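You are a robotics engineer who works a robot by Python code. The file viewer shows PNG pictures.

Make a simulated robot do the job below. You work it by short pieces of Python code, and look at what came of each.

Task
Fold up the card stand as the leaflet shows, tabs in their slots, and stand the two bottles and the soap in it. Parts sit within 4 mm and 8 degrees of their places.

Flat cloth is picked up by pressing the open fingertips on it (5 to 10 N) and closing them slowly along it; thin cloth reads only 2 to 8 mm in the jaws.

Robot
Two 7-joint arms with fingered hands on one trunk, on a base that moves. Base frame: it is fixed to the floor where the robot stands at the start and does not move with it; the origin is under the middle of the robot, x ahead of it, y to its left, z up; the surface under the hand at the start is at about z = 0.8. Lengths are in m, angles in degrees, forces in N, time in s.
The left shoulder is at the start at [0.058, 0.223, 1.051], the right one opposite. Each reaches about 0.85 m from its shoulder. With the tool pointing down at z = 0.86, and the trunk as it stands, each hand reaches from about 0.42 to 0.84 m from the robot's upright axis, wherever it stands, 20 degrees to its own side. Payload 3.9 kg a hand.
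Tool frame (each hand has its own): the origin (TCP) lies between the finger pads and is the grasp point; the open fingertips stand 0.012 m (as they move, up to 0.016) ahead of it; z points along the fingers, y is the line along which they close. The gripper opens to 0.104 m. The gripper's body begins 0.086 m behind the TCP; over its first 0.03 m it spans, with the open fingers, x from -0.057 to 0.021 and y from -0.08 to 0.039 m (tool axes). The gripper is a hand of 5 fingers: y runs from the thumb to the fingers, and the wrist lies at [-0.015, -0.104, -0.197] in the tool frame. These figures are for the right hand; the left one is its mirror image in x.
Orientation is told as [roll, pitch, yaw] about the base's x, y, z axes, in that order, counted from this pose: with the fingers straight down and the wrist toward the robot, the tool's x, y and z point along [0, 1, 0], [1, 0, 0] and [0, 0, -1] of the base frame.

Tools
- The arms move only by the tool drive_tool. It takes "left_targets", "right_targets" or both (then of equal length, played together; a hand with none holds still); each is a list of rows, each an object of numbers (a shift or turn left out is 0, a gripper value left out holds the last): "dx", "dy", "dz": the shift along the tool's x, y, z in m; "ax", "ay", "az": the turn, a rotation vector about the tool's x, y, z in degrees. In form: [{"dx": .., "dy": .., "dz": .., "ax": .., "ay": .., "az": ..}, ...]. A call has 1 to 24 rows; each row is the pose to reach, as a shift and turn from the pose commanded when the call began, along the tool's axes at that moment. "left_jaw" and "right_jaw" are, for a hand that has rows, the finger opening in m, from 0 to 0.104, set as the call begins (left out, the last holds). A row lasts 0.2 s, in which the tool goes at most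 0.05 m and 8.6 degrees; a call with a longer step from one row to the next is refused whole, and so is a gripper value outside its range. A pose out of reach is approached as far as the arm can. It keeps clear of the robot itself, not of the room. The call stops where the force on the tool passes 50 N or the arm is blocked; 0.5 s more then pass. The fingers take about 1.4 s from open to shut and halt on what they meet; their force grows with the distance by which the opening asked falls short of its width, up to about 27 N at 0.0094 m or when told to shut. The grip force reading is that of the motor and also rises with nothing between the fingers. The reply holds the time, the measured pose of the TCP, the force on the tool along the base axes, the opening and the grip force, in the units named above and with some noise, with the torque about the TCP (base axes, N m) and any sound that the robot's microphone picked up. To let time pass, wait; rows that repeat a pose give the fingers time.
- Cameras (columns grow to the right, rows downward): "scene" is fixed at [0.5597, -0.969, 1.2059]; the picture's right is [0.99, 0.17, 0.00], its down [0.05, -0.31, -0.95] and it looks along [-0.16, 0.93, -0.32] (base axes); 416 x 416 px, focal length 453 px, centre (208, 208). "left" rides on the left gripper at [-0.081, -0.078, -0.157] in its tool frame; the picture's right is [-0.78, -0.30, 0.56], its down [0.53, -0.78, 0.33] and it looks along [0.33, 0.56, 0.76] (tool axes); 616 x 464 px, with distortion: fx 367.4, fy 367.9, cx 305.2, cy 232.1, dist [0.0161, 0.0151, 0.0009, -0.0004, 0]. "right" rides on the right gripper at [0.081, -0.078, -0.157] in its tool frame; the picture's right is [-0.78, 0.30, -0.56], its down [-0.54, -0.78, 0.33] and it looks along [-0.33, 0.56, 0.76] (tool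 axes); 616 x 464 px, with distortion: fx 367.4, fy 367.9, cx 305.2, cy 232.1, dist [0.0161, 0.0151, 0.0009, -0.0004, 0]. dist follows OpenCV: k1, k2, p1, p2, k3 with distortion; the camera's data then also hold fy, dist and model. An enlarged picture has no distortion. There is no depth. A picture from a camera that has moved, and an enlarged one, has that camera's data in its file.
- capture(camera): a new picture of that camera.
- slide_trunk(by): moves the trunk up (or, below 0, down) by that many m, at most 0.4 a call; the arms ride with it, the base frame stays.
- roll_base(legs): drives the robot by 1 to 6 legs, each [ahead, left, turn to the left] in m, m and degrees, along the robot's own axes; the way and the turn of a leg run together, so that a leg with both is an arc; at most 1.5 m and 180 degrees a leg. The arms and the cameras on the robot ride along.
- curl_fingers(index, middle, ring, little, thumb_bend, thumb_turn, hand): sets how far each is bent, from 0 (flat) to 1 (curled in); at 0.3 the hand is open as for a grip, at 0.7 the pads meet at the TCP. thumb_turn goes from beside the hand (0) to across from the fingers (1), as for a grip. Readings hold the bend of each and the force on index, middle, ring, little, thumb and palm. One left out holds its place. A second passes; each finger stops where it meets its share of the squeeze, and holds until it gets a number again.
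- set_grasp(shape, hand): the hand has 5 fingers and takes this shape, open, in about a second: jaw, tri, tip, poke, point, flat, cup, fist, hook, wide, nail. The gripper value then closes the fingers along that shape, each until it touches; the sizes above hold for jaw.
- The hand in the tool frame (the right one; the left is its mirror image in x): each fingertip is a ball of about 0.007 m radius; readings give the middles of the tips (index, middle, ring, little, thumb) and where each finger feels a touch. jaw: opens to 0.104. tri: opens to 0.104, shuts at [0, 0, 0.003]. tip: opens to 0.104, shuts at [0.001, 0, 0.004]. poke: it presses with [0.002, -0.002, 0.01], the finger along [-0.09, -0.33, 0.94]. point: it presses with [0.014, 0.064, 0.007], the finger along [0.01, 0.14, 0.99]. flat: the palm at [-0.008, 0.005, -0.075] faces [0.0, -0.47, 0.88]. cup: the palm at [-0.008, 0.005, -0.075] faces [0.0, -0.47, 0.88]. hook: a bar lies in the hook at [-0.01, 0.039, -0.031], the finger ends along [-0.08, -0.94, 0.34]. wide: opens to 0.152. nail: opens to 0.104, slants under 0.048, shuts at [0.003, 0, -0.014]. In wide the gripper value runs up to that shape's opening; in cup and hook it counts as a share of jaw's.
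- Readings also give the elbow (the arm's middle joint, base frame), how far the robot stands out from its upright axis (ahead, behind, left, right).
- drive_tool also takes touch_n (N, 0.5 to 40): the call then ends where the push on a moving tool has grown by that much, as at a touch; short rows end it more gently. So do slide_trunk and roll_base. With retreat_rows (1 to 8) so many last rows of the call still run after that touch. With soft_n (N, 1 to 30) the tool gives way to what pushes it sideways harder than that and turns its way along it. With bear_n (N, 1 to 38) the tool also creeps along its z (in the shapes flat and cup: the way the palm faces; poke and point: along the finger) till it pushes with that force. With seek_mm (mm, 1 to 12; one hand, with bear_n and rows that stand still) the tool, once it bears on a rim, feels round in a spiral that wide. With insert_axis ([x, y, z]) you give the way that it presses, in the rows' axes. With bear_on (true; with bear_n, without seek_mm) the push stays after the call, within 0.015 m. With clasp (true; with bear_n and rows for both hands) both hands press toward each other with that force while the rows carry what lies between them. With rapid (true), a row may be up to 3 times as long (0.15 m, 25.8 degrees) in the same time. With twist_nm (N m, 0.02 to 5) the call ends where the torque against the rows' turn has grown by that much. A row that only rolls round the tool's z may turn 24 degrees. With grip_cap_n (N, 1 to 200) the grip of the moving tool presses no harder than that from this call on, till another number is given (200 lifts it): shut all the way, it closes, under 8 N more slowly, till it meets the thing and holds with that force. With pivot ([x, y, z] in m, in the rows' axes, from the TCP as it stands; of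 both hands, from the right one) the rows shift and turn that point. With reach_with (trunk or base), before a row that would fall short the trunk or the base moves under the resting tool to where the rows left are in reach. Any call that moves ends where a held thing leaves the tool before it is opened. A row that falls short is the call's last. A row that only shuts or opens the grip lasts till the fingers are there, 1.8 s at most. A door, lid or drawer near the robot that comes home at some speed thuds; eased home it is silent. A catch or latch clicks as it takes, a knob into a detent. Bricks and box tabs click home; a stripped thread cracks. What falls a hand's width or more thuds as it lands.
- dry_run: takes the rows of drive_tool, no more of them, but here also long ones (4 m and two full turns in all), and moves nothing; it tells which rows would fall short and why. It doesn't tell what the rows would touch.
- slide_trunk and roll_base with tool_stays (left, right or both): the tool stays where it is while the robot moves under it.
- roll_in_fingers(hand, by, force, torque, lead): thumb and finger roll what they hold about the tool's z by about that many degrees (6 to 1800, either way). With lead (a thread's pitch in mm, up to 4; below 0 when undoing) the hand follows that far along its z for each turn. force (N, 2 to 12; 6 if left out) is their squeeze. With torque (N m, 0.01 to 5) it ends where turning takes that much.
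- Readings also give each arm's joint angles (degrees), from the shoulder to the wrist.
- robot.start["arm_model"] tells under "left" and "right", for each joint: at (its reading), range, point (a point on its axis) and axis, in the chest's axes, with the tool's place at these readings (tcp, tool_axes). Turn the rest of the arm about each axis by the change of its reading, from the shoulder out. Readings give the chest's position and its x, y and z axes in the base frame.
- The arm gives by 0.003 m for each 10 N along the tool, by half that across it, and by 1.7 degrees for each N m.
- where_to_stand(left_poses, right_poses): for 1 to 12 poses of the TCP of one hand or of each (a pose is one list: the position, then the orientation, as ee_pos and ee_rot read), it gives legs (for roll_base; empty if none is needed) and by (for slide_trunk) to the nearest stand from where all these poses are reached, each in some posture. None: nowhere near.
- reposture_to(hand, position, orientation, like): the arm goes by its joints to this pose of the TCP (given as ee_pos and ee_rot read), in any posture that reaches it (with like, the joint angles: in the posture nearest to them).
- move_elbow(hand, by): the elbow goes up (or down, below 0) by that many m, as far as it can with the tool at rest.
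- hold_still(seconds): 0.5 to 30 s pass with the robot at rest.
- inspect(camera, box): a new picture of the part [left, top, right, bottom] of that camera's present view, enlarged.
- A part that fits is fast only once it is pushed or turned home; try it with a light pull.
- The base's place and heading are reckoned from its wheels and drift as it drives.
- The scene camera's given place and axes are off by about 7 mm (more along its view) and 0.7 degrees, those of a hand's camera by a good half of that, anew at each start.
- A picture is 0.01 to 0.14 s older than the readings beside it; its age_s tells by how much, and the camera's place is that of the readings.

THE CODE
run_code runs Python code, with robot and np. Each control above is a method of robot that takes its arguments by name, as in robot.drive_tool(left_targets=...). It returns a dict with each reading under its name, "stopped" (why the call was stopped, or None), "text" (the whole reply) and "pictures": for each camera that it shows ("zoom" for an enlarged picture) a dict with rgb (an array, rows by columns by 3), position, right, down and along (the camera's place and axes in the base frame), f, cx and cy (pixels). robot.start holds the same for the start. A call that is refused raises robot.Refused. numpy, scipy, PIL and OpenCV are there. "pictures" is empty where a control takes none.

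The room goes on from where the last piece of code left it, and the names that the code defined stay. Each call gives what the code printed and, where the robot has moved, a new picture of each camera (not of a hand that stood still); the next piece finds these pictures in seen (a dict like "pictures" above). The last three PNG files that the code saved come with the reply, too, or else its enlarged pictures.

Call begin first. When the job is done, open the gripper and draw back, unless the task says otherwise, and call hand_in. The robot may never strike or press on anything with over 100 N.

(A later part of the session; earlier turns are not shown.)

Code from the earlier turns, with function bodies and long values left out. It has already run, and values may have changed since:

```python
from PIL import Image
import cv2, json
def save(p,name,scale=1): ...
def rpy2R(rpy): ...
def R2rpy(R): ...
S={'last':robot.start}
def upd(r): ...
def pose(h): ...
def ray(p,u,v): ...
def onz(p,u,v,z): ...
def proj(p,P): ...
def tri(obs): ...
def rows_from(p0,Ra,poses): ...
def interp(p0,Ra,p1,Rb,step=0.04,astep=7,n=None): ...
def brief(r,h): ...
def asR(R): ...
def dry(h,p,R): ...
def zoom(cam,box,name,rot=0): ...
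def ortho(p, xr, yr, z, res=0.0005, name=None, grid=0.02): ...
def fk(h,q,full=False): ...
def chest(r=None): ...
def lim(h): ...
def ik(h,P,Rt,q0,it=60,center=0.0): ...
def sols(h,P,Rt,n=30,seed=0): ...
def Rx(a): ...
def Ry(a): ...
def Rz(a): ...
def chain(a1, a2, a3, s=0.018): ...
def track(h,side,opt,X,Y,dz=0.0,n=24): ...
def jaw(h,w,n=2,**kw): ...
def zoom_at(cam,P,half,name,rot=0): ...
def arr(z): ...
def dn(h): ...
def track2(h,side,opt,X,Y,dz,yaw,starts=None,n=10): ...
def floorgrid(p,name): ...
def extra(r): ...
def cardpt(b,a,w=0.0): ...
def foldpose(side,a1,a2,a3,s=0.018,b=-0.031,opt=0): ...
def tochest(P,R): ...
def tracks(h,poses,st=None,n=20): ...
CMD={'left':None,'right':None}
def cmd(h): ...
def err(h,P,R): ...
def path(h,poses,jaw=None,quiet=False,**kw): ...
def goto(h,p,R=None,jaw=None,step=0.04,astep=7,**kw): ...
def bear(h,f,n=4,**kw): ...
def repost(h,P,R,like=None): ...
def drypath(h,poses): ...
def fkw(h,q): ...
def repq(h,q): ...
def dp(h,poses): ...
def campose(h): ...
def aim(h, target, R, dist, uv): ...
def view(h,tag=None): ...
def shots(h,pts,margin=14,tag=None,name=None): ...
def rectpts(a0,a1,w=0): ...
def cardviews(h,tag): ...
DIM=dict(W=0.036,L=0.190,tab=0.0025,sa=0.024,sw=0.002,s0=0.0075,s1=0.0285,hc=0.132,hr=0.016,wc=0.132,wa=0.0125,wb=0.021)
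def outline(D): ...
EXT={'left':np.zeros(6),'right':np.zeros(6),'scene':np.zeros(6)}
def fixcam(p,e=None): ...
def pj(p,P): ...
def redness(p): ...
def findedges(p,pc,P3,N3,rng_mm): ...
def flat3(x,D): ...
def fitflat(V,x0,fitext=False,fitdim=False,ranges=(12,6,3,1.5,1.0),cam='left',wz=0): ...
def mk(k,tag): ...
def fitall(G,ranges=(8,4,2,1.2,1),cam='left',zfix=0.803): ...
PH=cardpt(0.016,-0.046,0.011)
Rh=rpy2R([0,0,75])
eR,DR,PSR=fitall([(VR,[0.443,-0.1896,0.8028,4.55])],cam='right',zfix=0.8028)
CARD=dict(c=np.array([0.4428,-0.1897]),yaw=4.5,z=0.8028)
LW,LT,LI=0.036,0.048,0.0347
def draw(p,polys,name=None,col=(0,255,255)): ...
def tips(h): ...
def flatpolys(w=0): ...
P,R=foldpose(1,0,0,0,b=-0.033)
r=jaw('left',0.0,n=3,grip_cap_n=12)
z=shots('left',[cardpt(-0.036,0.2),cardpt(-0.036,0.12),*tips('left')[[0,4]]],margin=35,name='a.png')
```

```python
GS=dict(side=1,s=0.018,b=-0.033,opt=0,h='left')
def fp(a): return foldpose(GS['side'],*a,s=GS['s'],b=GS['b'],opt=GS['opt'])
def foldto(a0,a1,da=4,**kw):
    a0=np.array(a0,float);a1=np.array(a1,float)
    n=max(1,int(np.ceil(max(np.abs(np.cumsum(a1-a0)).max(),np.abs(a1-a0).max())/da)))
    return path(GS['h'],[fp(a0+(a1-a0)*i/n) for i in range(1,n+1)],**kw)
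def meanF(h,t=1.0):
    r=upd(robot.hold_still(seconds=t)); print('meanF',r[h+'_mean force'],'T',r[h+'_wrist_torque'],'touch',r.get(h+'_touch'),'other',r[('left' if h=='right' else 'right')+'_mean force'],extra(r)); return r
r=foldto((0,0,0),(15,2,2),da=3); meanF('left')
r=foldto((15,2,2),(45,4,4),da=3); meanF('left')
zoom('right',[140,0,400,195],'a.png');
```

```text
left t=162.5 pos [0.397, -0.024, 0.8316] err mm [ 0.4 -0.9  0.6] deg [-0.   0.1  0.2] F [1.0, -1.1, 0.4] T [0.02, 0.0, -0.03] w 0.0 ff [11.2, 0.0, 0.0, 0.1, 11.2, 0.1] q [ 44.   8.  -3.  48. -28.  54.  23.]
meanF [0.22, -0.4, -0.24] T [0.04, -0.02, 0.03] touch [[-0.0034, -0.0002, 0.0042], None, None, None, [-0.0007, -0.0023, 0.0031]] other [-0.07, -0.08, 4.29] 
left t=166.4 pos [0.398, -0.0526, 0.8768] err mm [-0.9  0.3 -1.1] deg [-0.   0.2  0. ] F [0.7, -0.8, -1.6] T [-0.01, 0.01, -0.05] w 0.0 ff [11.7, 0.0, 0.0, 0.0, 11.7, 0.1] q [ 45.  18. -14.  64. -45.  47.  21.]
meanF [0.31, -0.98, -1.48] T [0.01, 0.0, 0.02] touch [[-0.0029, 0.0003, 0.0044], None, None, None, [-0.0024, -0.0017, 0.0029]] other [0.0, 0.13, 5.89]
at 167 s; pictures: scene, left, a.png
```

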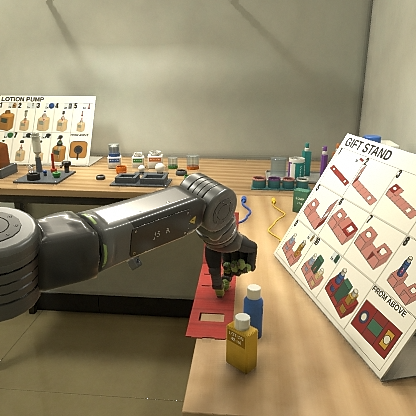

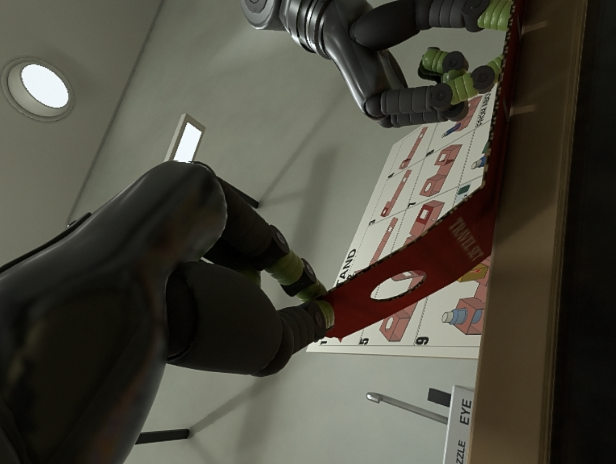

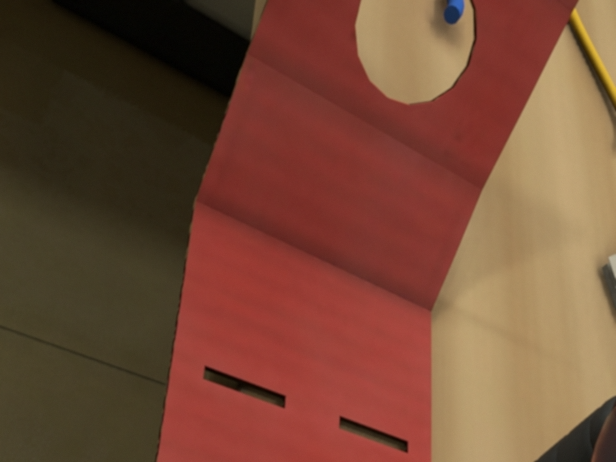

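```python
def planeview(p,O,U,Vv,ur,vr,res=0.00025,grid=0.01,flipu=False):
    pc=fixcam(p)
    us=np.arange(ur[1],ur[0],-res) if flipu else np.arange(ur[0],ur[1],res); vs=np.arange(vr[1],vr[0],-res)
    Vg,Ug=np.meshgrid(vs,us,indexing='ij')
    P=O+Ug.reshape(-1,1)*U+Vg.reshape(-1,1)*Vv-pc['position']
    a=P@pc['along']; x=P@pc['right']/a; y=P@pc['down']/a
    if p.get('dist') is not None:
        k1,k2,p1,p2,k3=p['dist']; r2=x*x+y*y; f=1+k1*r2+k2*r2*r2
        x,y=x*f+2*p1*x*y+p2*(r2+2*x*x),y*f+p1*(r2+2*y*y)+2*p2*x*y
    u=(x*p['f']+p['cx']).reshape(Ug.shape).astype('f4'); v=(y*p.get('fy',p['f'])+p['cy']).reshape(Ug.shape).astype('f4'); u[a.reshape(Ug.shape)<0]=-10
    im=cv2.remap(arr(p),u,v,cv2.INTER_CUBIC)
    im=np.ascontiguousarray((255*(im/255.)**0.7).astype('uint8'))
    def px(uu,vv): return ((ur[1]-uu)/res if flipu else (uu-ur[0])/res),(vr[1]-vv)/res
    for gu in np.arange(np.ceil(ur[0]/grid)*grid,ur[1],grid):
        cv2.putText(im,'%d'%round(gu*1000),(int(px(gu,0)[0])-8,12),0,0.33,(0,255,255),1)
        for gv in np.arange(np.ceil(vr[0]/grid)*grid,vr[1],grid):
            cv2.drawMarker(im,tuple(int(round(c)) for c in px(gu,gv)),(0,255,255),cv2.MARKER_CROSS,3,1)
    for gv in np.arange(np.ceil(vr[0]/grid)*grid,vr[1],grid): cv2.putText(im,'%d'%round(gv*1000),(0,int(px(0,gv)[1])+4),0,0.33,(0,255,255),1)
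    return im,px
def prof(side,a):
    t=np.radians(np.cumsum(a)); l=np.array([LW,LT,LI])
    return np.c_[side*(0.072+np.r_[0,np.cumsum(l*np.cos(t))]),np.r_[0,np.cumsum(l*np.sin(t))]]
def sideview(h,ur,vr,name,model=None,side=1,res=0.00025,b=-0.036):
    Rw=Rz(CARD['yaw']); O=cardpt(b,0,-0.001)
    z=shots(h,[O+Rw@[0,u,v] for u in ur for v in vr],margin=2)
    im,px=planeview(z,O,Rw[:,1],Rw[:,2],ur,vr,res,flipu=True)
    if model is not None:
        for u,v in prof(side,model): cv2.circle(im,tuple(int(round(c)) for c in px(u,v)),4,(255,255,0),1,cv2.LINE_AA)
        for u in (-0.024,0.024): cv2.circle(im,tuple(int(round(c)) for c in px(u,0)),4,(255,0,255),1,cv2.LINE_AA)
    Image.fromarray(im).save(name); return z
sideview('left',(0.0,0.18),(-0.015,0.11),'a.png',(45,4,4))
r=foldto((45,4,4),(88,10,4),da=3); meanF('left')
sideview('left',(-0.02,0.14),(-0.015,0.135),'b.png',(88,10,4));
```

```text
left t=172.1 pos [0.4057, -0.1311, 0.9037] err mm [ 0.7 -1.5  0.8] deg [0.1 0.1 0.1] F [0.4, -0.1, -0.1] T [0.02, 0.04, 0.0] w 0.0 ff [11.7, 0.0, 0.0, 0.0, 11.7, 0.1] q [ 57.  32. -43.  86. -81.  31.  35.]
meanF [0.12, 0.17, -1.19] T [-0.02, 0.01, -0.02] touch [[-0.0016, 0.0001, 0.0034], None, None, None, [-0.0005, -0.0024, 0.0034]] other [-0.38, -0.46, 5.48]
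at 173 s; pictures: scene, left, a.png, b.png
```

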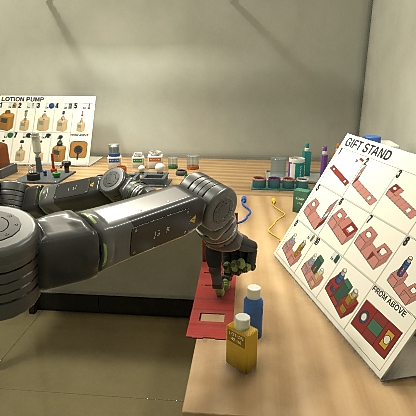

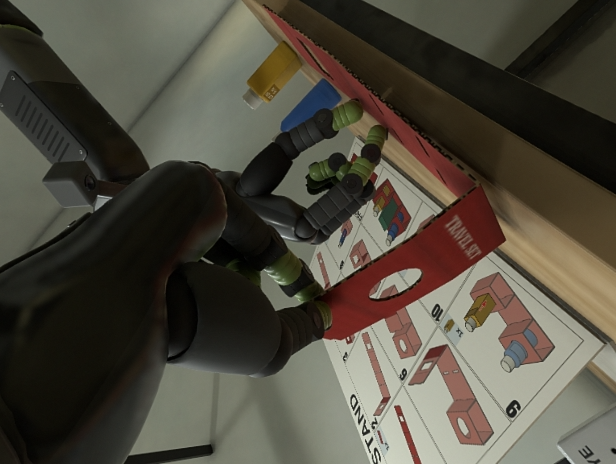

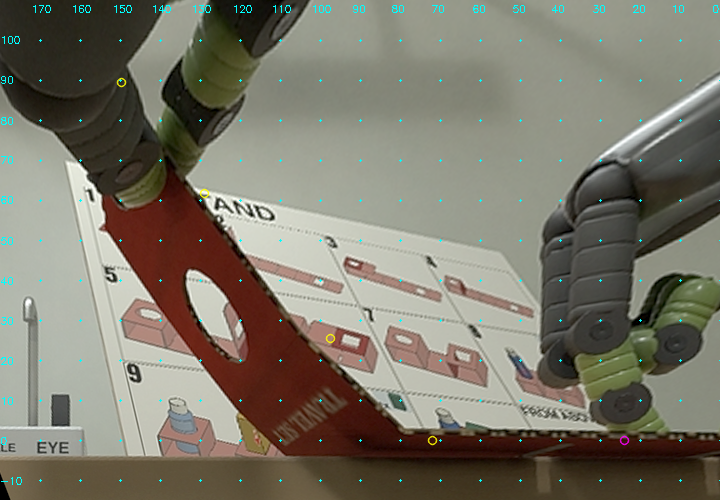

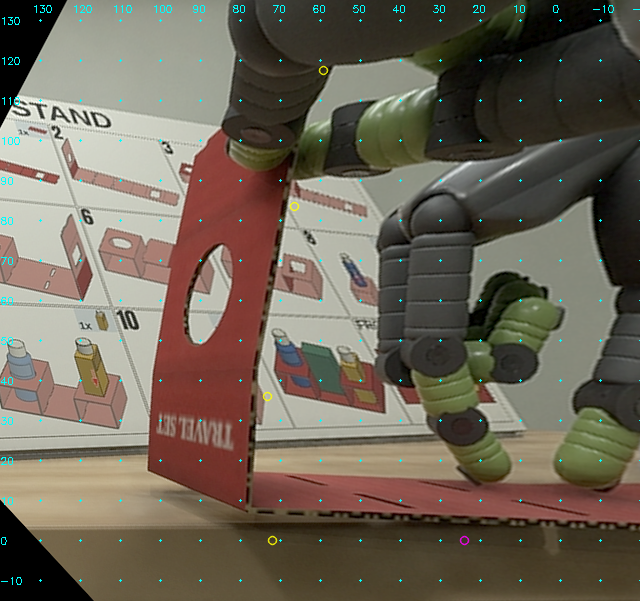

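```python
p0,Ra=cmd('left')
r=goto('left',p0+[0,0.002,-0.0065],Ra,step=0.002); meanF('left')
sideview('left',(-0.02,0.14),(-0.015,0.135),'a.png',(88,10,4));
r=jaw('left',0.09,n=5)
sideview('left',(-0.02,0.18),(-0.015,0.135),'b.png',(88,10,4));
```

```text
left t=174.2 pos [0.4058, -0.1294, 0.897] err mm [ 0.8 -1.8  0.6] deg [-0.   0.1  0.1] F [0.5, 0.1, -0.3] T [0.01, 0.0, 0.0] w 0.0 ff [11.6, 0.1, 0.1, 0.0, 11.7, 0.0] q [ 57.  32. -42.  85. -80.  32.  34.]
meanF [-0.01, 0.17, -1.03] T [-0.01, 0.02, 0.01] touch [[-0.0017, 0.0001, 0.0044], None, None, None, [-0.0015, -0.0018, 0.0032]] other [-0.61, -1.05, 4.33]
at 178 s; pictures: scene, left, a.png, b.png
```

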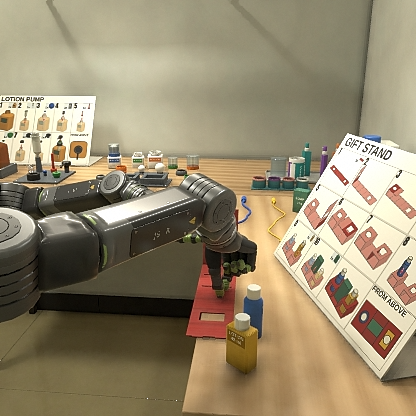

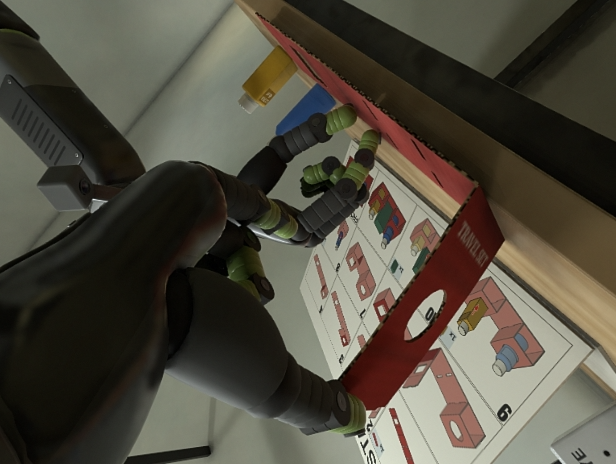

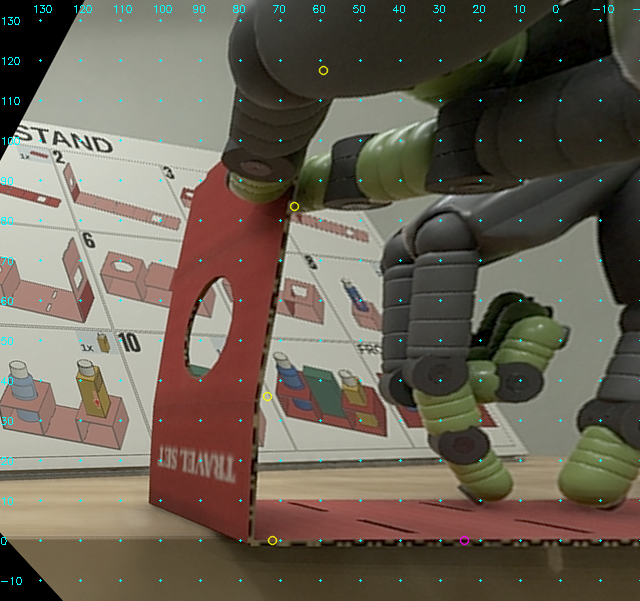

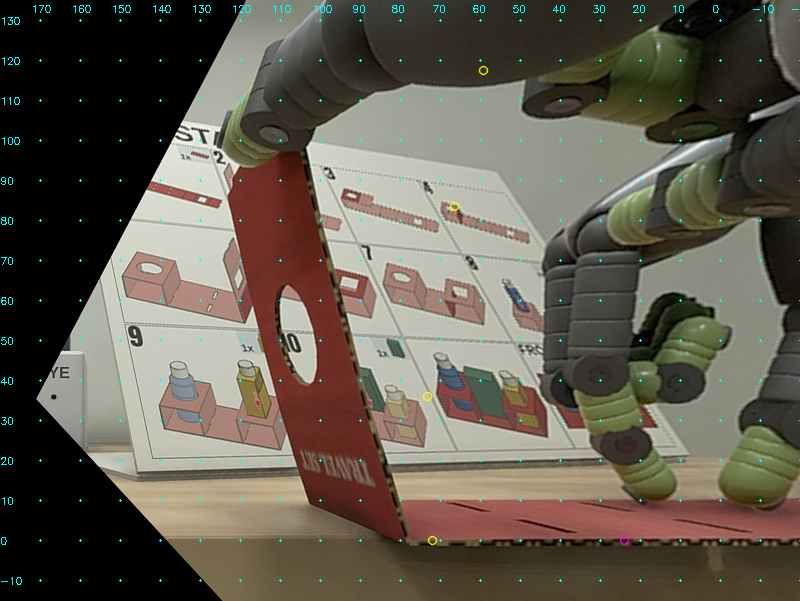

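```python
p0,Ra=cmd('left')
r=goto('left',p0+Ra@[0,0,-0.04],Ra,step=0.008); upd(robot.hold_still(seconds=1))
z=sideview('left',(-0.02,0.18),(-0.015,0.135),'a.png',(88,10,4));
upd(robot.hold_still(seconds=5))
z=sideview('left',(-0.02,0.18),(-0.015,0.135),'b.png',(88,10,4));
zr=shots('right',rectpts(-0.08,0.08),name='c.png')
x,_=fitflat([zr],[0.4428,-0.185,0.8028,4.5],ranges=(6,3,1.5),cam='right',wz=3)
```

```text
left t=179.8 pos [0.3642, -0.1315, 0.8967] err mm [-0.9 -0.7  0.3] deg [0.1 0.1 0.1] F [0.7, -0.4, -0.3] T [0.0, -0.01, -0.01] w 0.0906 ff [0.1, 0.1, 0.0, 0.0, 0.0, 0.1] q [ 52.  38. -41.  95. -83.  30.  39.]
n 95 med err mm 0.07 pose [ 0.4431 -0.1836  0.8039  5.0806] ext [0.8576 0.4993 6.8738] [ 0.1125  0.0645 -0.1853]
at 186 s; pictures: scene, right, left, a.png, b.png, c.png
```

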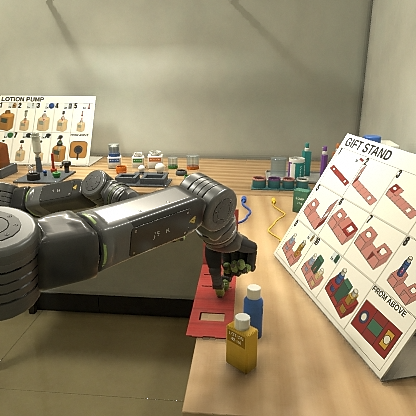

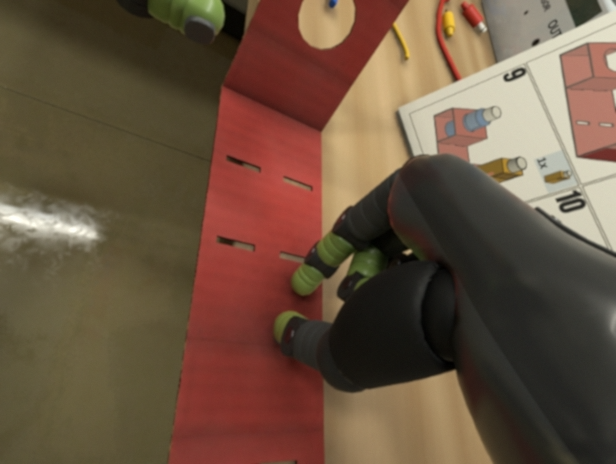

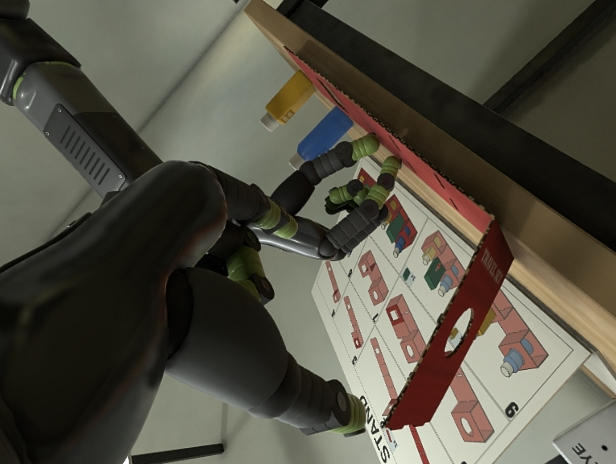

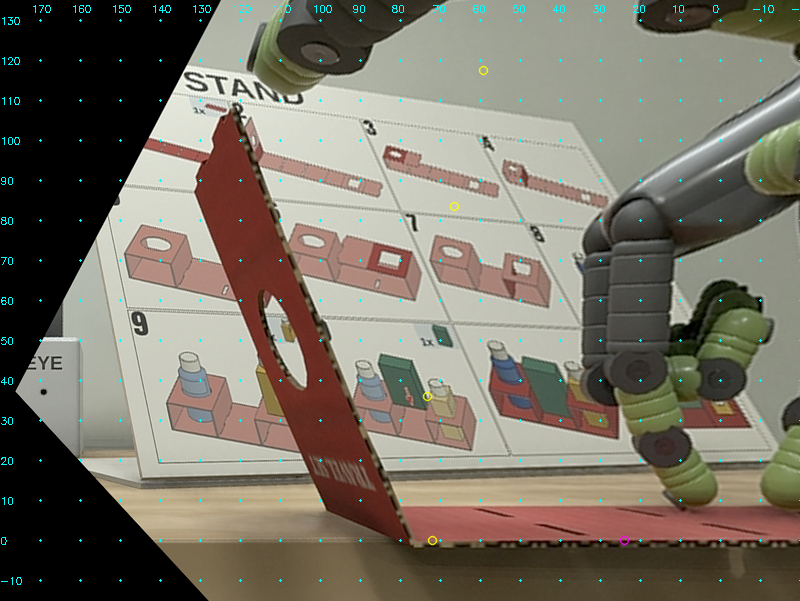

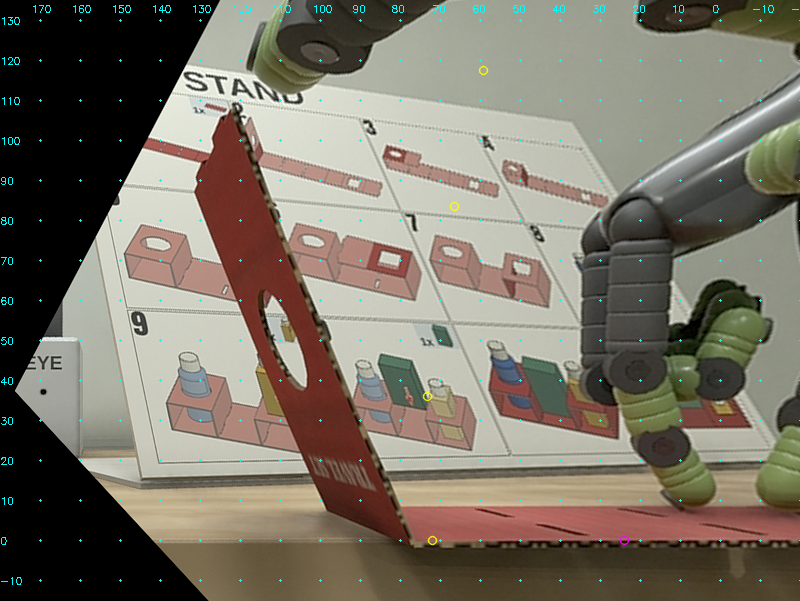

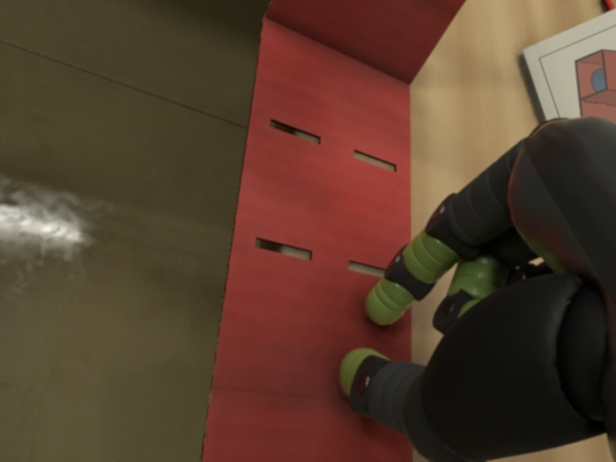

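```python
CARD=dict(c=np.array([0.4431,-0.1836]),yaw=4.9,z=0.8028)
p0,Ra=pose('right'); CMD['right']=None
r=goto('right',p0+[0,0,0.02],Ra,step=0.005)
PH=cardpt(0.004,-0.054,0.0125); Rh=rpy2R([0,0,35])
r=goto('right',PH+[0,0,0.02],Rh)
r=goto('right',PH+[0,0,0.002],Rh,step=0.004)
r=bear('right',8,10,bear_on=True)
r=meanF('right')
def flat3(x,D):
    o,n=outline(D); m=(o[:,1]>=ARANGE[0])&(o[:,1]<=ARANGE[1]); o=o[m]; n=n[m]; Rw=Rz(x[3])
    return np.c_[o,np.zeros(len(o))]@Rw.T+x[:3],(np.c_[n,np.zeros(len(n))]@Rw.T,np.tile([0,0,1.],(len(o),1)))
ARANGE=(-0.2,0.068)
def locate(h,n=3,rng=(6,3,1.5),ar=None):
    xs=[]
    for i in range(n):
        zr=shots(h,rectpts(*(ar or (-0.08,0.08))))
        x,_=fitflat([zr],[*CARD['c'],CARD['z'],CARD['yaw']],ranges=rng,cam=h,wz=3); xs.append(x[:4]); upd(robot.hold_still(seconds=0.5))
    return np.mean(xs,0),zr
x,zr=locate('right'); print(x)
CARD.update(c=x[:2].copy(),yaw=x[3])
draw(zr,flatpolys(),'a.png');
```

```text
right t=187.2 pos [0.4639, -0.2348, 0.8306] err mm [ 0.6 -1.9 -4. ] deg [-0.1  0.   0. ] F [-0.5, 0.2, -0.2] T [0.01, 0.0, 0.0] w 0.0108 ff [0.0, 0.1, 0.0, 0.0, 0.0, 0.0] q [ 92.  13. -76.  48.  89. -58. -21.]
right t=188.9 pos [0.4512, -0.2387, 0.8314] err mm [-0.5 -1.6 -3.9] deg [-0.1 -0.3 -0. ] F [0.2, 0.1, -0.1] T [0.0, 0.01, 0.0] w 0.0108 ff [0.0, 0.0, 0.0, 0.1, 0.0, 0.0] q [ 96.  16. -88.  67.  60. -62.  46.]
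right t=190.3 pos [0.45, -0.2379, 0.8148] err mm [-1.7 -0.8 -2.5] deg [ 0.1 -0.4  0.2] F [0.4, -0.1, 2.7] T [0.02, -0.01, 0.05] w 0.0108 ff [2.2, 0.0, 0.1, 0.0, 0.0, 0.0] q [ 94.  16. -89.  67.  59. -60.  47.]
right t=192.5 stop None pos [0.4512, -0.2365, 0.8149] rot [-0.1, -0.4, 35.3] F [-0.6, -0.4, 8.3] w 0.0099 gf 0.0 ff [1.5, 0.0, 0.1, 0.0, 6.7, 0.1]
meanF [-0.42, -1.43, 7.93] T [-0.06, 0.09, 0.05] touch [[0.0036, 0.015, 0.0122], None, None, None, [0.0035, -0.0165, 0.0111]] other [0.06, -0.19, 0.05] 
n 100 med err mm 0.08 pose [ 0.443  -0.1836  0.8033  5.0584] ext [0.8576 0.4993 6.8738] [ 0.1125  0.0645 -0.1853]
n 100 med err mm 0.07 pose [ 0.4429 -0.1836  0.8032  5.0546] ext [0.8576 0.4993 6.8738] [ 0.1125  0.0645 -0.1853]
n 98 med err mm 0.08 pose [ 0.4437 -0.1832  0.8033  5.015 ] ext [0.8576 0.4993 6.8738] [ 0.1125  0.0645 -0.1853]
[ 0.4432 -0.1835  0.8033  5.0427]
at 195 s; pictures: scene, right, a.png
```

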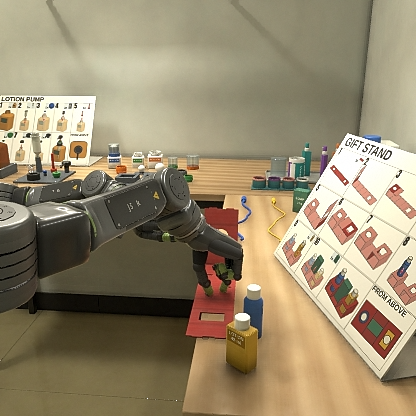

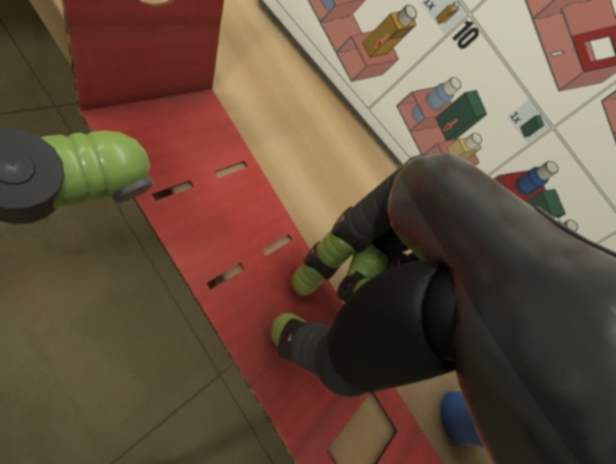

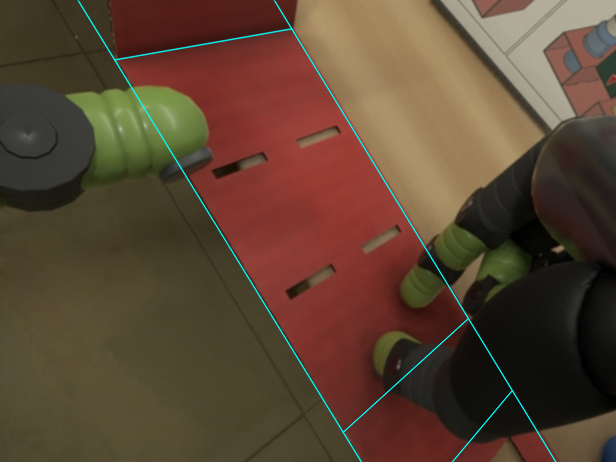

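```python
GOFF={'left':np.array([-0.0018,-0.0012,0.0035]),'right':np.array([0.0018,-0.0012,0.0035])}
def panelpose(h,side,a,k,s,b,opt=0):
    a=np.array(a,float); t=np.radians(np.cumsum(a)); l=np.array([LW,LT,LI])[:k+1].copy(); l[k]=s
    u=(l*np.cos(t[:k+1])).sum(); w=(l*np.sin(t[:k+1])).sum(); th=np.degrees(t[k])
    R=Rz(CARD['yaw'])@Rx(side*th+opt)@rpy2R([0,-90,0])
    return cardpt(b,side*(0.072+u),w-0.001)-R@GOFF[h],R
GS=dict(h='left',side=1,k=1,s=0.034,b=-0.026,opt=0)
def fp(a): return panelpose(GS['h'],GS['side'],a,GS['k'],GS['s'],GS['b'],GS['opt'])
A0=(66.5,2,0)
P,R=fp(A0)
r=jaw('left',0.03)
r=goto('left',P+R@[0,0,-0.04],R,step=0.015)
dp('left',[fp(a) for a in [A0,(114,8,0),(100,40,0),(88,80,0),(82,114,0),(90,90,0)]])
r=goto('left',P,R,step=0.006)
sideview('left',(0.0,0.18),(-0.015,0.135),'a.png',A0);
```

```text
left t=198.8 pos [0.365, -0.0916, 0.8682] err mm [-0.3  0.  -0.4] deg [-0.1  0.1  0.1] F [0.6, 0.2, 0.2] T [0.0, -0.02, -0.03] w 0.0294 ff [0.0, 0.0, 0.1, 0.0, 0.0, 0.1] q [ 39.  25. -20.  81. -52.  38.  20.]
every row is in reach
left fingertips at the last pose, as now bent (base frame): [[0.415, -0.149, 0.816], [0.365, -0.162, 0.841], [0.358, -0.18, 0.844], [0.353, -0.192, 0.845], [0.414, -0.15, 0.86]]
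left t=201.4 pos [0.4057, -0.0878, 0.8681] err mm [ 0.5  0.3 -0.5] deg [ 0.  -0.   0.2] F [1.2, -0.2, -0.1] T [-0.04, -0.01, -0.01] w 0.0294 ff [0.0, 0.1, 0.0, 0.0, 0.0, 0.0] q [ 45.  20. -21.  70. -52.  41.  17.]
at 201 s; pictures: scene, left, a.png
```

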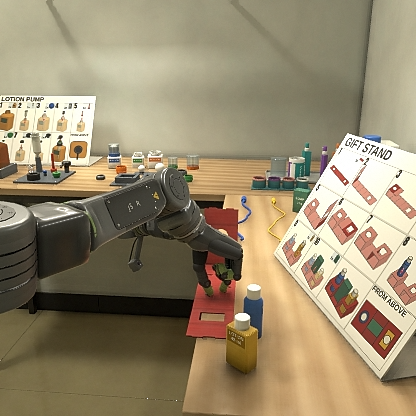

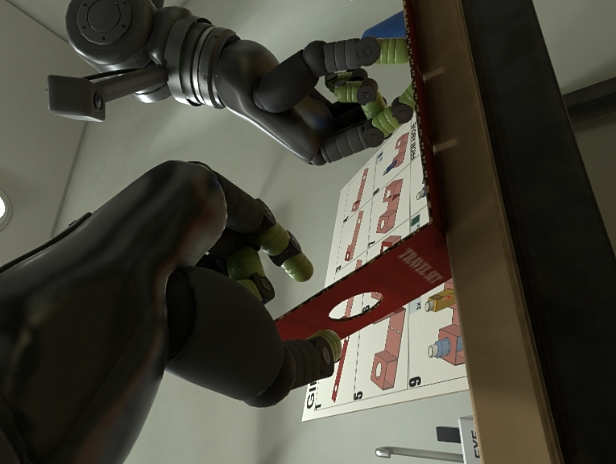

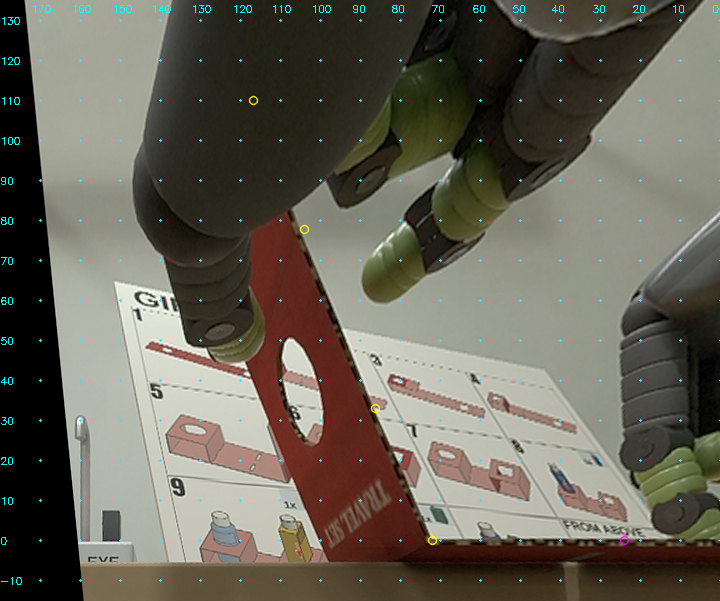

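```python
GS['s']=0.028
A0=(66,2,0)
P,R=fp(A0); r=goto('left',P,R,step=0.004)
r=jaw('left',0.0,n=3,grip_cap_n=12); meanF('left')
r=foldto(A0,(90,6,0),da=3); meanF('left')
r=foldto((90,6,0),(114,10,0),da=3); meanF('left')
sideview('left',(-0.04,0.12),(-0.015,0.125),'a.png',(114,10,0));
```

```text
left t=202.4 pos [0.4059, -0.0893, 0.8617] err mm [ 0.6  0.5 -1.1] deg [ 0.1 -0.2  0.2] F [-0.2, -0.7, -0.6] T [0.02, -0.02, 0.01] w 0.0294 ff [0.0, 0.0, 0.0, 0.0, 0.0, 0.0] q [ 45.  20. -21.  69. -52.  42.  16.]
meanF [0.49, 0.39, 1.64] T [-0.04, 0.01, -0.04] touch [[-0.0026, 0.0013, 0.0041], None, None, None, [-0.001, -0.001, 0.0023]] other [-0.3, 0.87, 7.93] 
left t=208.0 pos [0.4078, -0.1194, 0.8682] err mm [-0.1 -0.8  0.9] deg [0.2 0.  0.2] F [1.2, 0.5, 3.7] T [-0.01, -0.01, -0.01] w 0.0004 ff [10.0, 0.0, 0.1, 0.0, 10.5, 0.0] q [ 52.  29. -37.  80. -71.  33.  23.]
meanF [0.97, 0.19, 3.5] T [0.03, -0.05, 0.01] touch [[-0.003, 0.0009, 0.0042], None, None, None, [-0.0026, -0.0013, 0.0021]] other [-0.44, -0.97, 8.08] 
left t=211.5 pos [0.4114, -0.1447, 0.8604] err mm [1.1 1.8 1.7] deg [-0.1 -0.2 -0.2] F [0.2, -1.2, 3.4] T [-0.02, -0.01, -0.02] w 0.0004 ff [10.1, 0.1, 0.1, 0.0, 11.1, 0.1] q [  62.   33.  -55.   87. -104.   31.   44.]
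meanF [0.59, -1.05, 3.49] T [0.01, 0.01, -0.02] touch [[-0.0028, -0.0003, 0.0036], None, None, None, [-0.0028, -0.0025, 0.0024]] other [0.02, 0.06, 6.99]
at 213 s; pictures: scene, left, a.png
```

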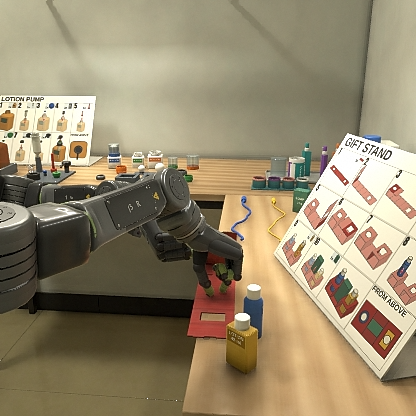

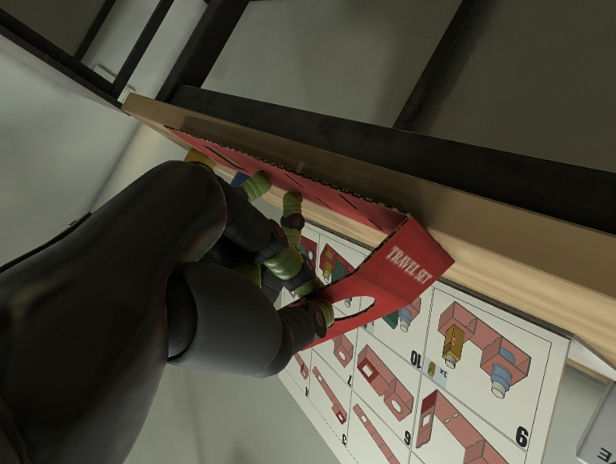

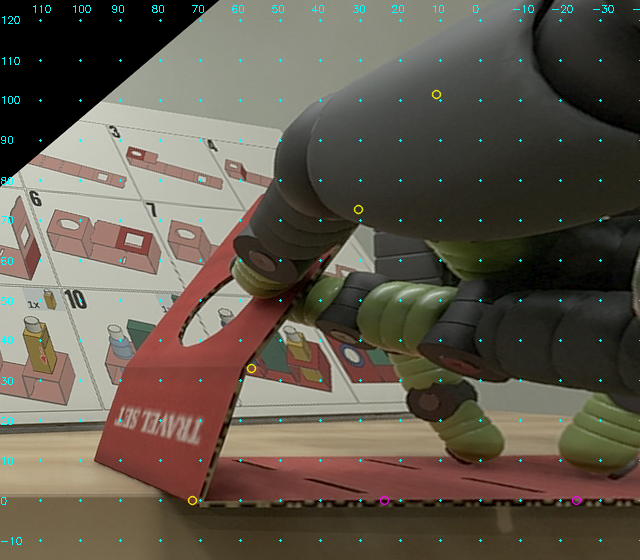

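```python
r=foldto((114,10,0),(120,8,0),da=3); meanF('left')
sideview('left',(-0.04,0.12),(-0.015,0.125),'a.png',(120,8,0));
r=foldto((120,8,0),(100,35,0),da=3); meanF('left')
r=foldto((100,35,0),(90,70,0),da=3); meanF('left')
sideview('left',(-0.04,0.12),(-0.015,0.10),'b.png',(90,70,0));
```

```text
left t=213.5 pos [0.4111, -0.1507, 0.8577] err mm [0.3 0.8 2. ] deg [ 0.2  0.  -0.1] F [1.2, -0.5, 3.4] T [0.05, 0.01, -0.01] w 0.0003 ff [10.0, 0.0, 0.1, 0.1, 11.1, 0.0] q [  63.   32.  -56.   88. -110.   32.   47.]
meanF [0.73, -1.35, 2.83] T [-0.01, -0.01, 0.0] touch [[-0.0026, 0.0, 0.0041], None, None, None, [-0.0028, -0.0027, 0.0021]] other [0.04, -0.01, 8.08] 
left t=216.8 pos [0.4087, -0.1435, 0.8584] err mm [-1.3 -1.1  0.9] deg [-0.   0.1  0.1] F [0.9, -0.6, 1.1] T [0.01, 0.02, 0.01] w 0.0004 ff [10.0, 0.0, 0.0, 0.0, 10.8, 0.0] q [  65.   33.  -57.   89. -116.   35.   48.]
meanF [1.06, -0.77, 2.25] T [-0.01, 0.02, -0.02] touch [[-0.0034, -0.0004, 0.0038], None, None, None, [-0.0027, -0.0016, 0.0021]] other [0.63, -0.61, 7.89] 
left t=220.8 pos [0.4099, -0.1426, 0.8466] err mm [-0.1  0.1 -0.3] deg [-0.2  0.2 -0.3] F [-0.3, -0.6, 0.2] T [0.02, 0.04, -0.02] w 0.0004 ff [10.3, 0.0, 0.1, 0.1, 10.8, 0.0] q [  68.   31.  -63.   92. -137.   48.   50.]
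meanF [-0.24, -0.11, 0.77] T [0.01, 0.02, 0.0] touch [[-0.004, 0.0001, 0.0038], None, None, None, [-0.0031, -0.0026, 0.0033]] other [0.16, -0.55, 8.28]
at 222 s; pictures: scene, right, left, a.png, b.png
```

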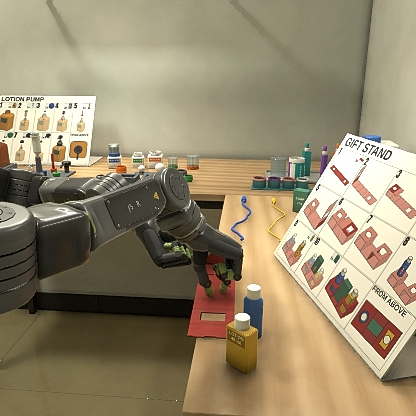

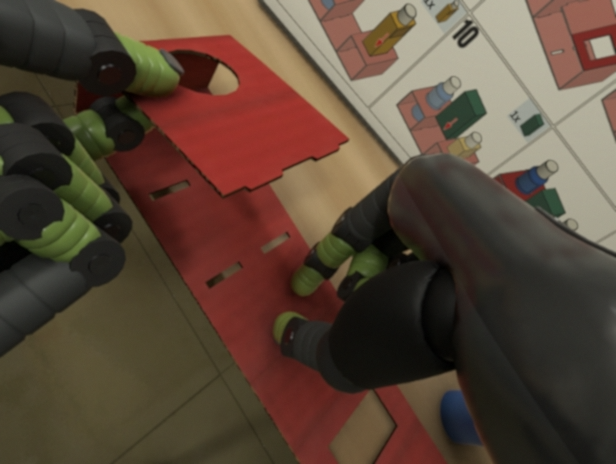

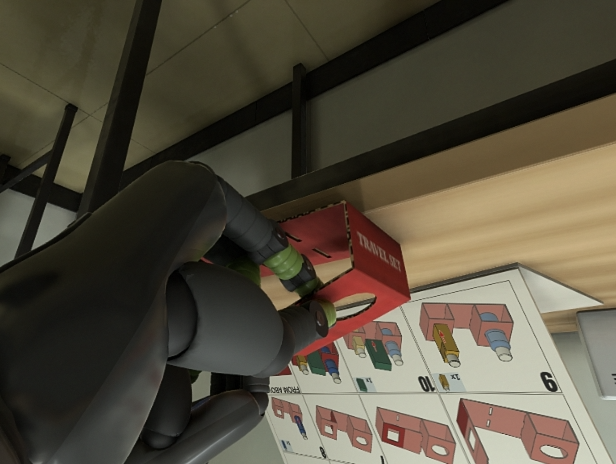

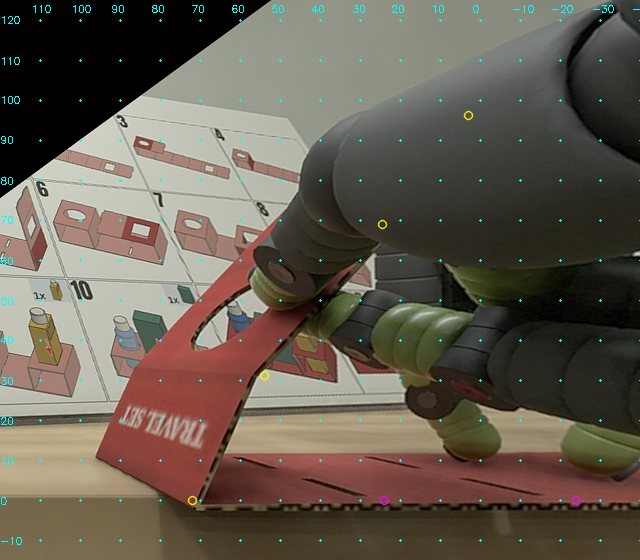

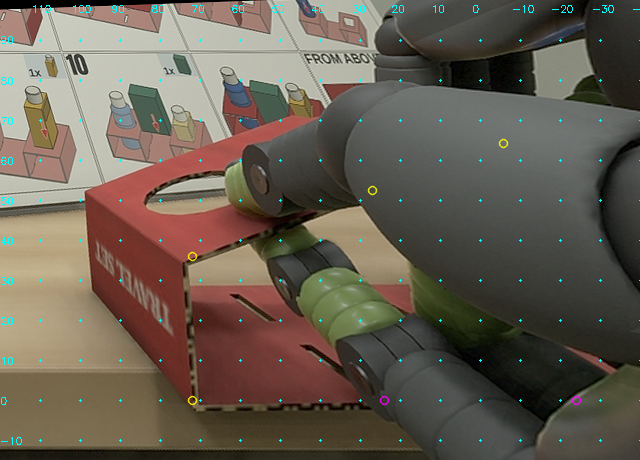

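```python
r=foldto((90,70,0),(86,94,0),da=3); meanF('left')
sideview('left',(-0.04,0.12),(-0.015,0.08),'a.png',(86,94,0));
r=foldto((86,94,0),(77,111,0),da=3,touch_n=6); meanF('left')
sideview('left',(-0.04,0.12),(-0.015,0.08),'b.png',(77,111,0));
```

```text
left t=223.9 pos [0.4103, -0.141, 0.8375] err mm [0.4 0.5 1. ] deg [ 0.   0.  -0.1] F [-0.3, -1.1, 0.7] T [-0.03, 0.04, 0.01] w 0.0004 ff [10.2, 0.0, 0.1, 0.0, 10.7, 0.0] q [  70.   28.  -69.   92. -152.   57.   48.]
meanF [0.2, -0.32, 0.33] T [-0.02, -0.01, -0.03] touch [[-0.0041, 0.0, 0.0042], None, None, None, [-0.0032, -0.0013, 0.0022]] other [0.3, 0.27, 8.0] 
left t=226.7 pos [0.4097, -0.1364, 0.832] err mm [ 0.3 -0.9  0.5] deg [-0.1  0.  -0.4] F [0.5, -0.3, -0.2] T [0.03, 0.03, 0.03] w 0.0004 ff [10.0, 0.0, 0.1, 0.0, 10.5, 0.0] q [  71.   28.  -71.   92. -157.   60.   46.]
meanF [0.48, -0.4, 0.24] T [0.0, 0.0, 0.01] touch [[-0.0038, 0.0, 0.0037], None, None, None, [-0.0029, -0.0023, 0.0017]] other [-0.6, -0.22, 8.01]
at 228 s; pictures: scene, left, a.png, b.png
```

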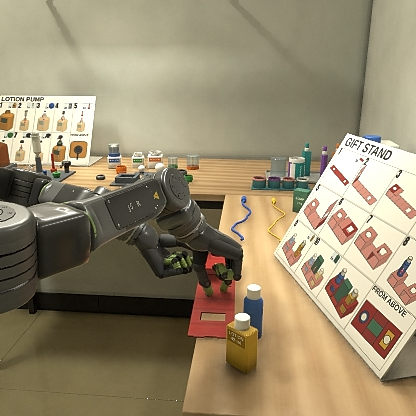

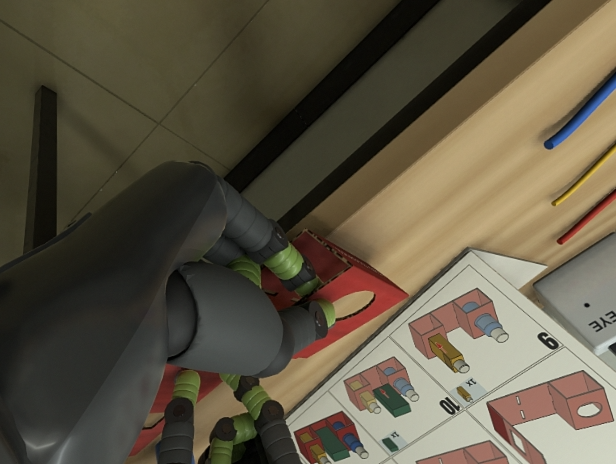

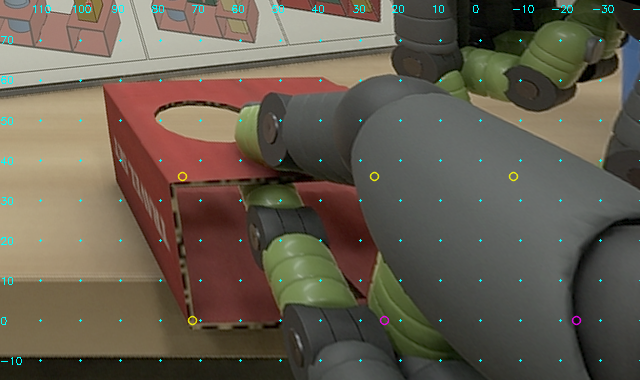

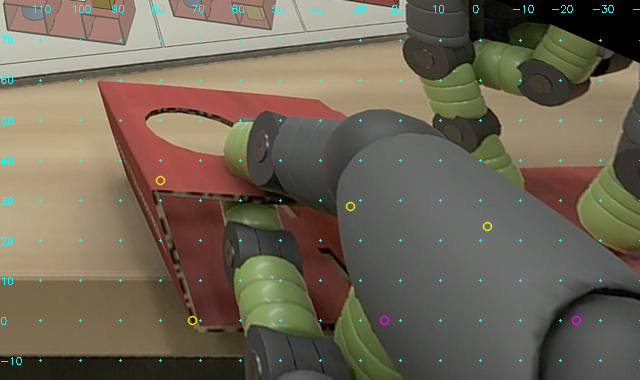

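```python
r=foldto((77,111,0),(90,84,0),da=3)
r=jaw('left',0.009,n=3); meanF('left',0.5)
p0,Ra=cmd('left')
r=goto('left',p0+Ra@[0,0,-0.03],Ra,step=0.005)
r=goto('left',p0+Ra@[0,0,-0.07],Ra,step=0.015)
p1,_=cmd('left')
R1=Rz(CARD['yaw'])@Rx(70)@rpy2R([0,-90,0])
r=goto('left',p1+[0,0.0,0.02],R1)
r=jaw('left',0.03)
sideview('left',(-0.04,0.12),(-0.015,0.08),'a.png',(87,88,0));
```

```text
left t=229.9 pos [0.4101, -0.1447, 0.8395] err mm [-0.  -0.7 -0.2] deg [-0.2 -0.1 -0. ] F [1.8, 1.0, 0.6] T [-0.03, 0.01, -0.02] w 0.0004 ff [10.3, 0.0, 0.0, 0.0, 10.4, 0.0] q [  69.   29.  -67.   93. -148.   54.   49.]
meanF [-0.04, 0.19, 0.01] T [-0.02, 0.02, -0.01] touch None other [-0.9, 0.12, 8.73] 
left t=233.9 pos [0.38, -0.1457, 0.8404] err mm [-0.2  0.9  0.7] deg [-0.2 -0.1  0.2] F [0.8, -0.4, 0.0] T [0.02, -0.02, -0.01] w 0.0089 ff [0.0, 0.0, 0.1, 0.2, 0.1, 0.1] q [  67.   33.  -66.  100. -150.   57.   52.]
left t=235.1 pos [0.3412, -0.1512, 0.8391] err mm [ 0.8 -1.1 -0.6] deg [-0.2 -0.1 -0. ] F [-0.5, -0.4, 0.0] T [0.02, 0.02, -0.02] w 0.0089 ff [0.0, 0.0, 0.0, 0.0, 0.0, 0.1] q [  65.   38.  -66.  109. -152.   59.   56.]
left t=238.6 pos [0.3405, -0.1505, 0.8589] err mm [ 0.1 -0.4 -0.8] deg [-0.1  0.2 -0.1] F [0.0, 0.6, 0.1] T [0.01, 0.03, 0.01] w 0.0089 ff [0.0, 0.0, 0.1, 0.0, 0.0, 0.0] q [ 33.  28. -27.  93. -52.  28.  19.]
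at 240 s; pictures: scene, left, a.png
```

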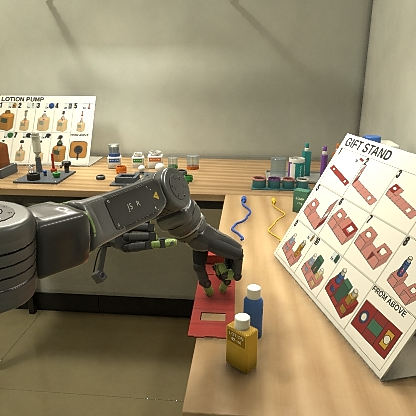

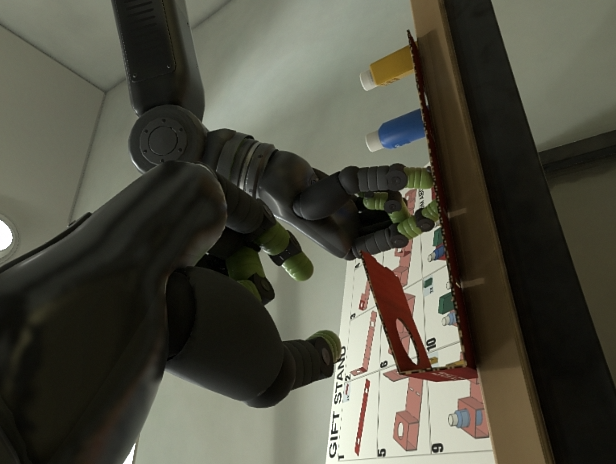

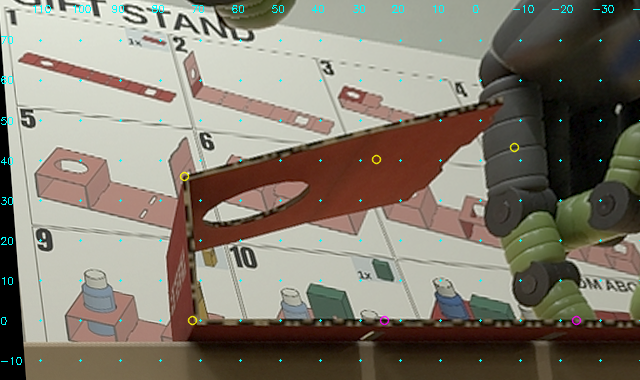

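```python
x,zr=locate('right',n=2); print(x)
GS=dict(h='left',side=1,k=2,s=0.020,b=-0.026,opt=-180)
A0=(86.8,79.7,0)
P,R=fp(A0)
r=jaw('left',0.02)
r=goto('left',P+R@[0,0,-0.05],R,step=0.015)
dp('left',[fp(a) for a in [A0,(87,62,50),(85,58,119),(90,80,100),(90,90,90)]])
r=goto('left',P,R,step=0.006)
sideview('left',(-0.04,0.12),(-0.015,0.09),'a.png',A0);
```

```text
n 57 med err mm 0.11 pose [ 0.4425 -0.1817  0.8041  6.2628] ext [0.8576 0.4993 6.8738] [ 0.1125  0.0645 -0.1853]
n 34 med err mm 0.11 pose [ 0.4431 -0.1819  0.803   6.548 ] ext [0.8576 0.4993 6.8738] [ 0.1125  0.0645 -0.1853]
[ 0.4428 -0.1818  0.8036  6.4054]
left t=245.8 pos [0.3635, -0.1797, 0.8548] err mm [0.4 0.9 0.4] deg [0.2 0.2 0. ] F [0.3, 0.3, -0.2] T [-0.02, 0.02, -0.02] w 0.0193 ff [0.0, 0.0, 0.0, 0.0, 0.0, 0.0] q [ 22.  -8. -11.  82.  -0.  30.  10.]
every row is in reach
left fingertips at the last pose, as now bent (base frame): [[0.417, -0.181, 0.82], [0.365, -0.163, 0.828], [0.357, -0.161, 0.845], [0.35, -0.161, 0.856], [0.413, -0.145, 0.82]]
left t=248.0 pos [0.4131, -0.1761, 0.854] err mm [ 0.2  0.1 -0.4] deg [ 0.1  0.1 -0.2] F [0.1, -0.4, 0.0] T [-0.01, 0.0, 0.0] w 0.0193 ff [0.0, 0.1, 0.0, 0.1, 0.0, 0.1] q [ 32.  -4. -19.  69.  18.  36.  -2.]
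at 248 s; pictures: scene, right, left, a.png
```

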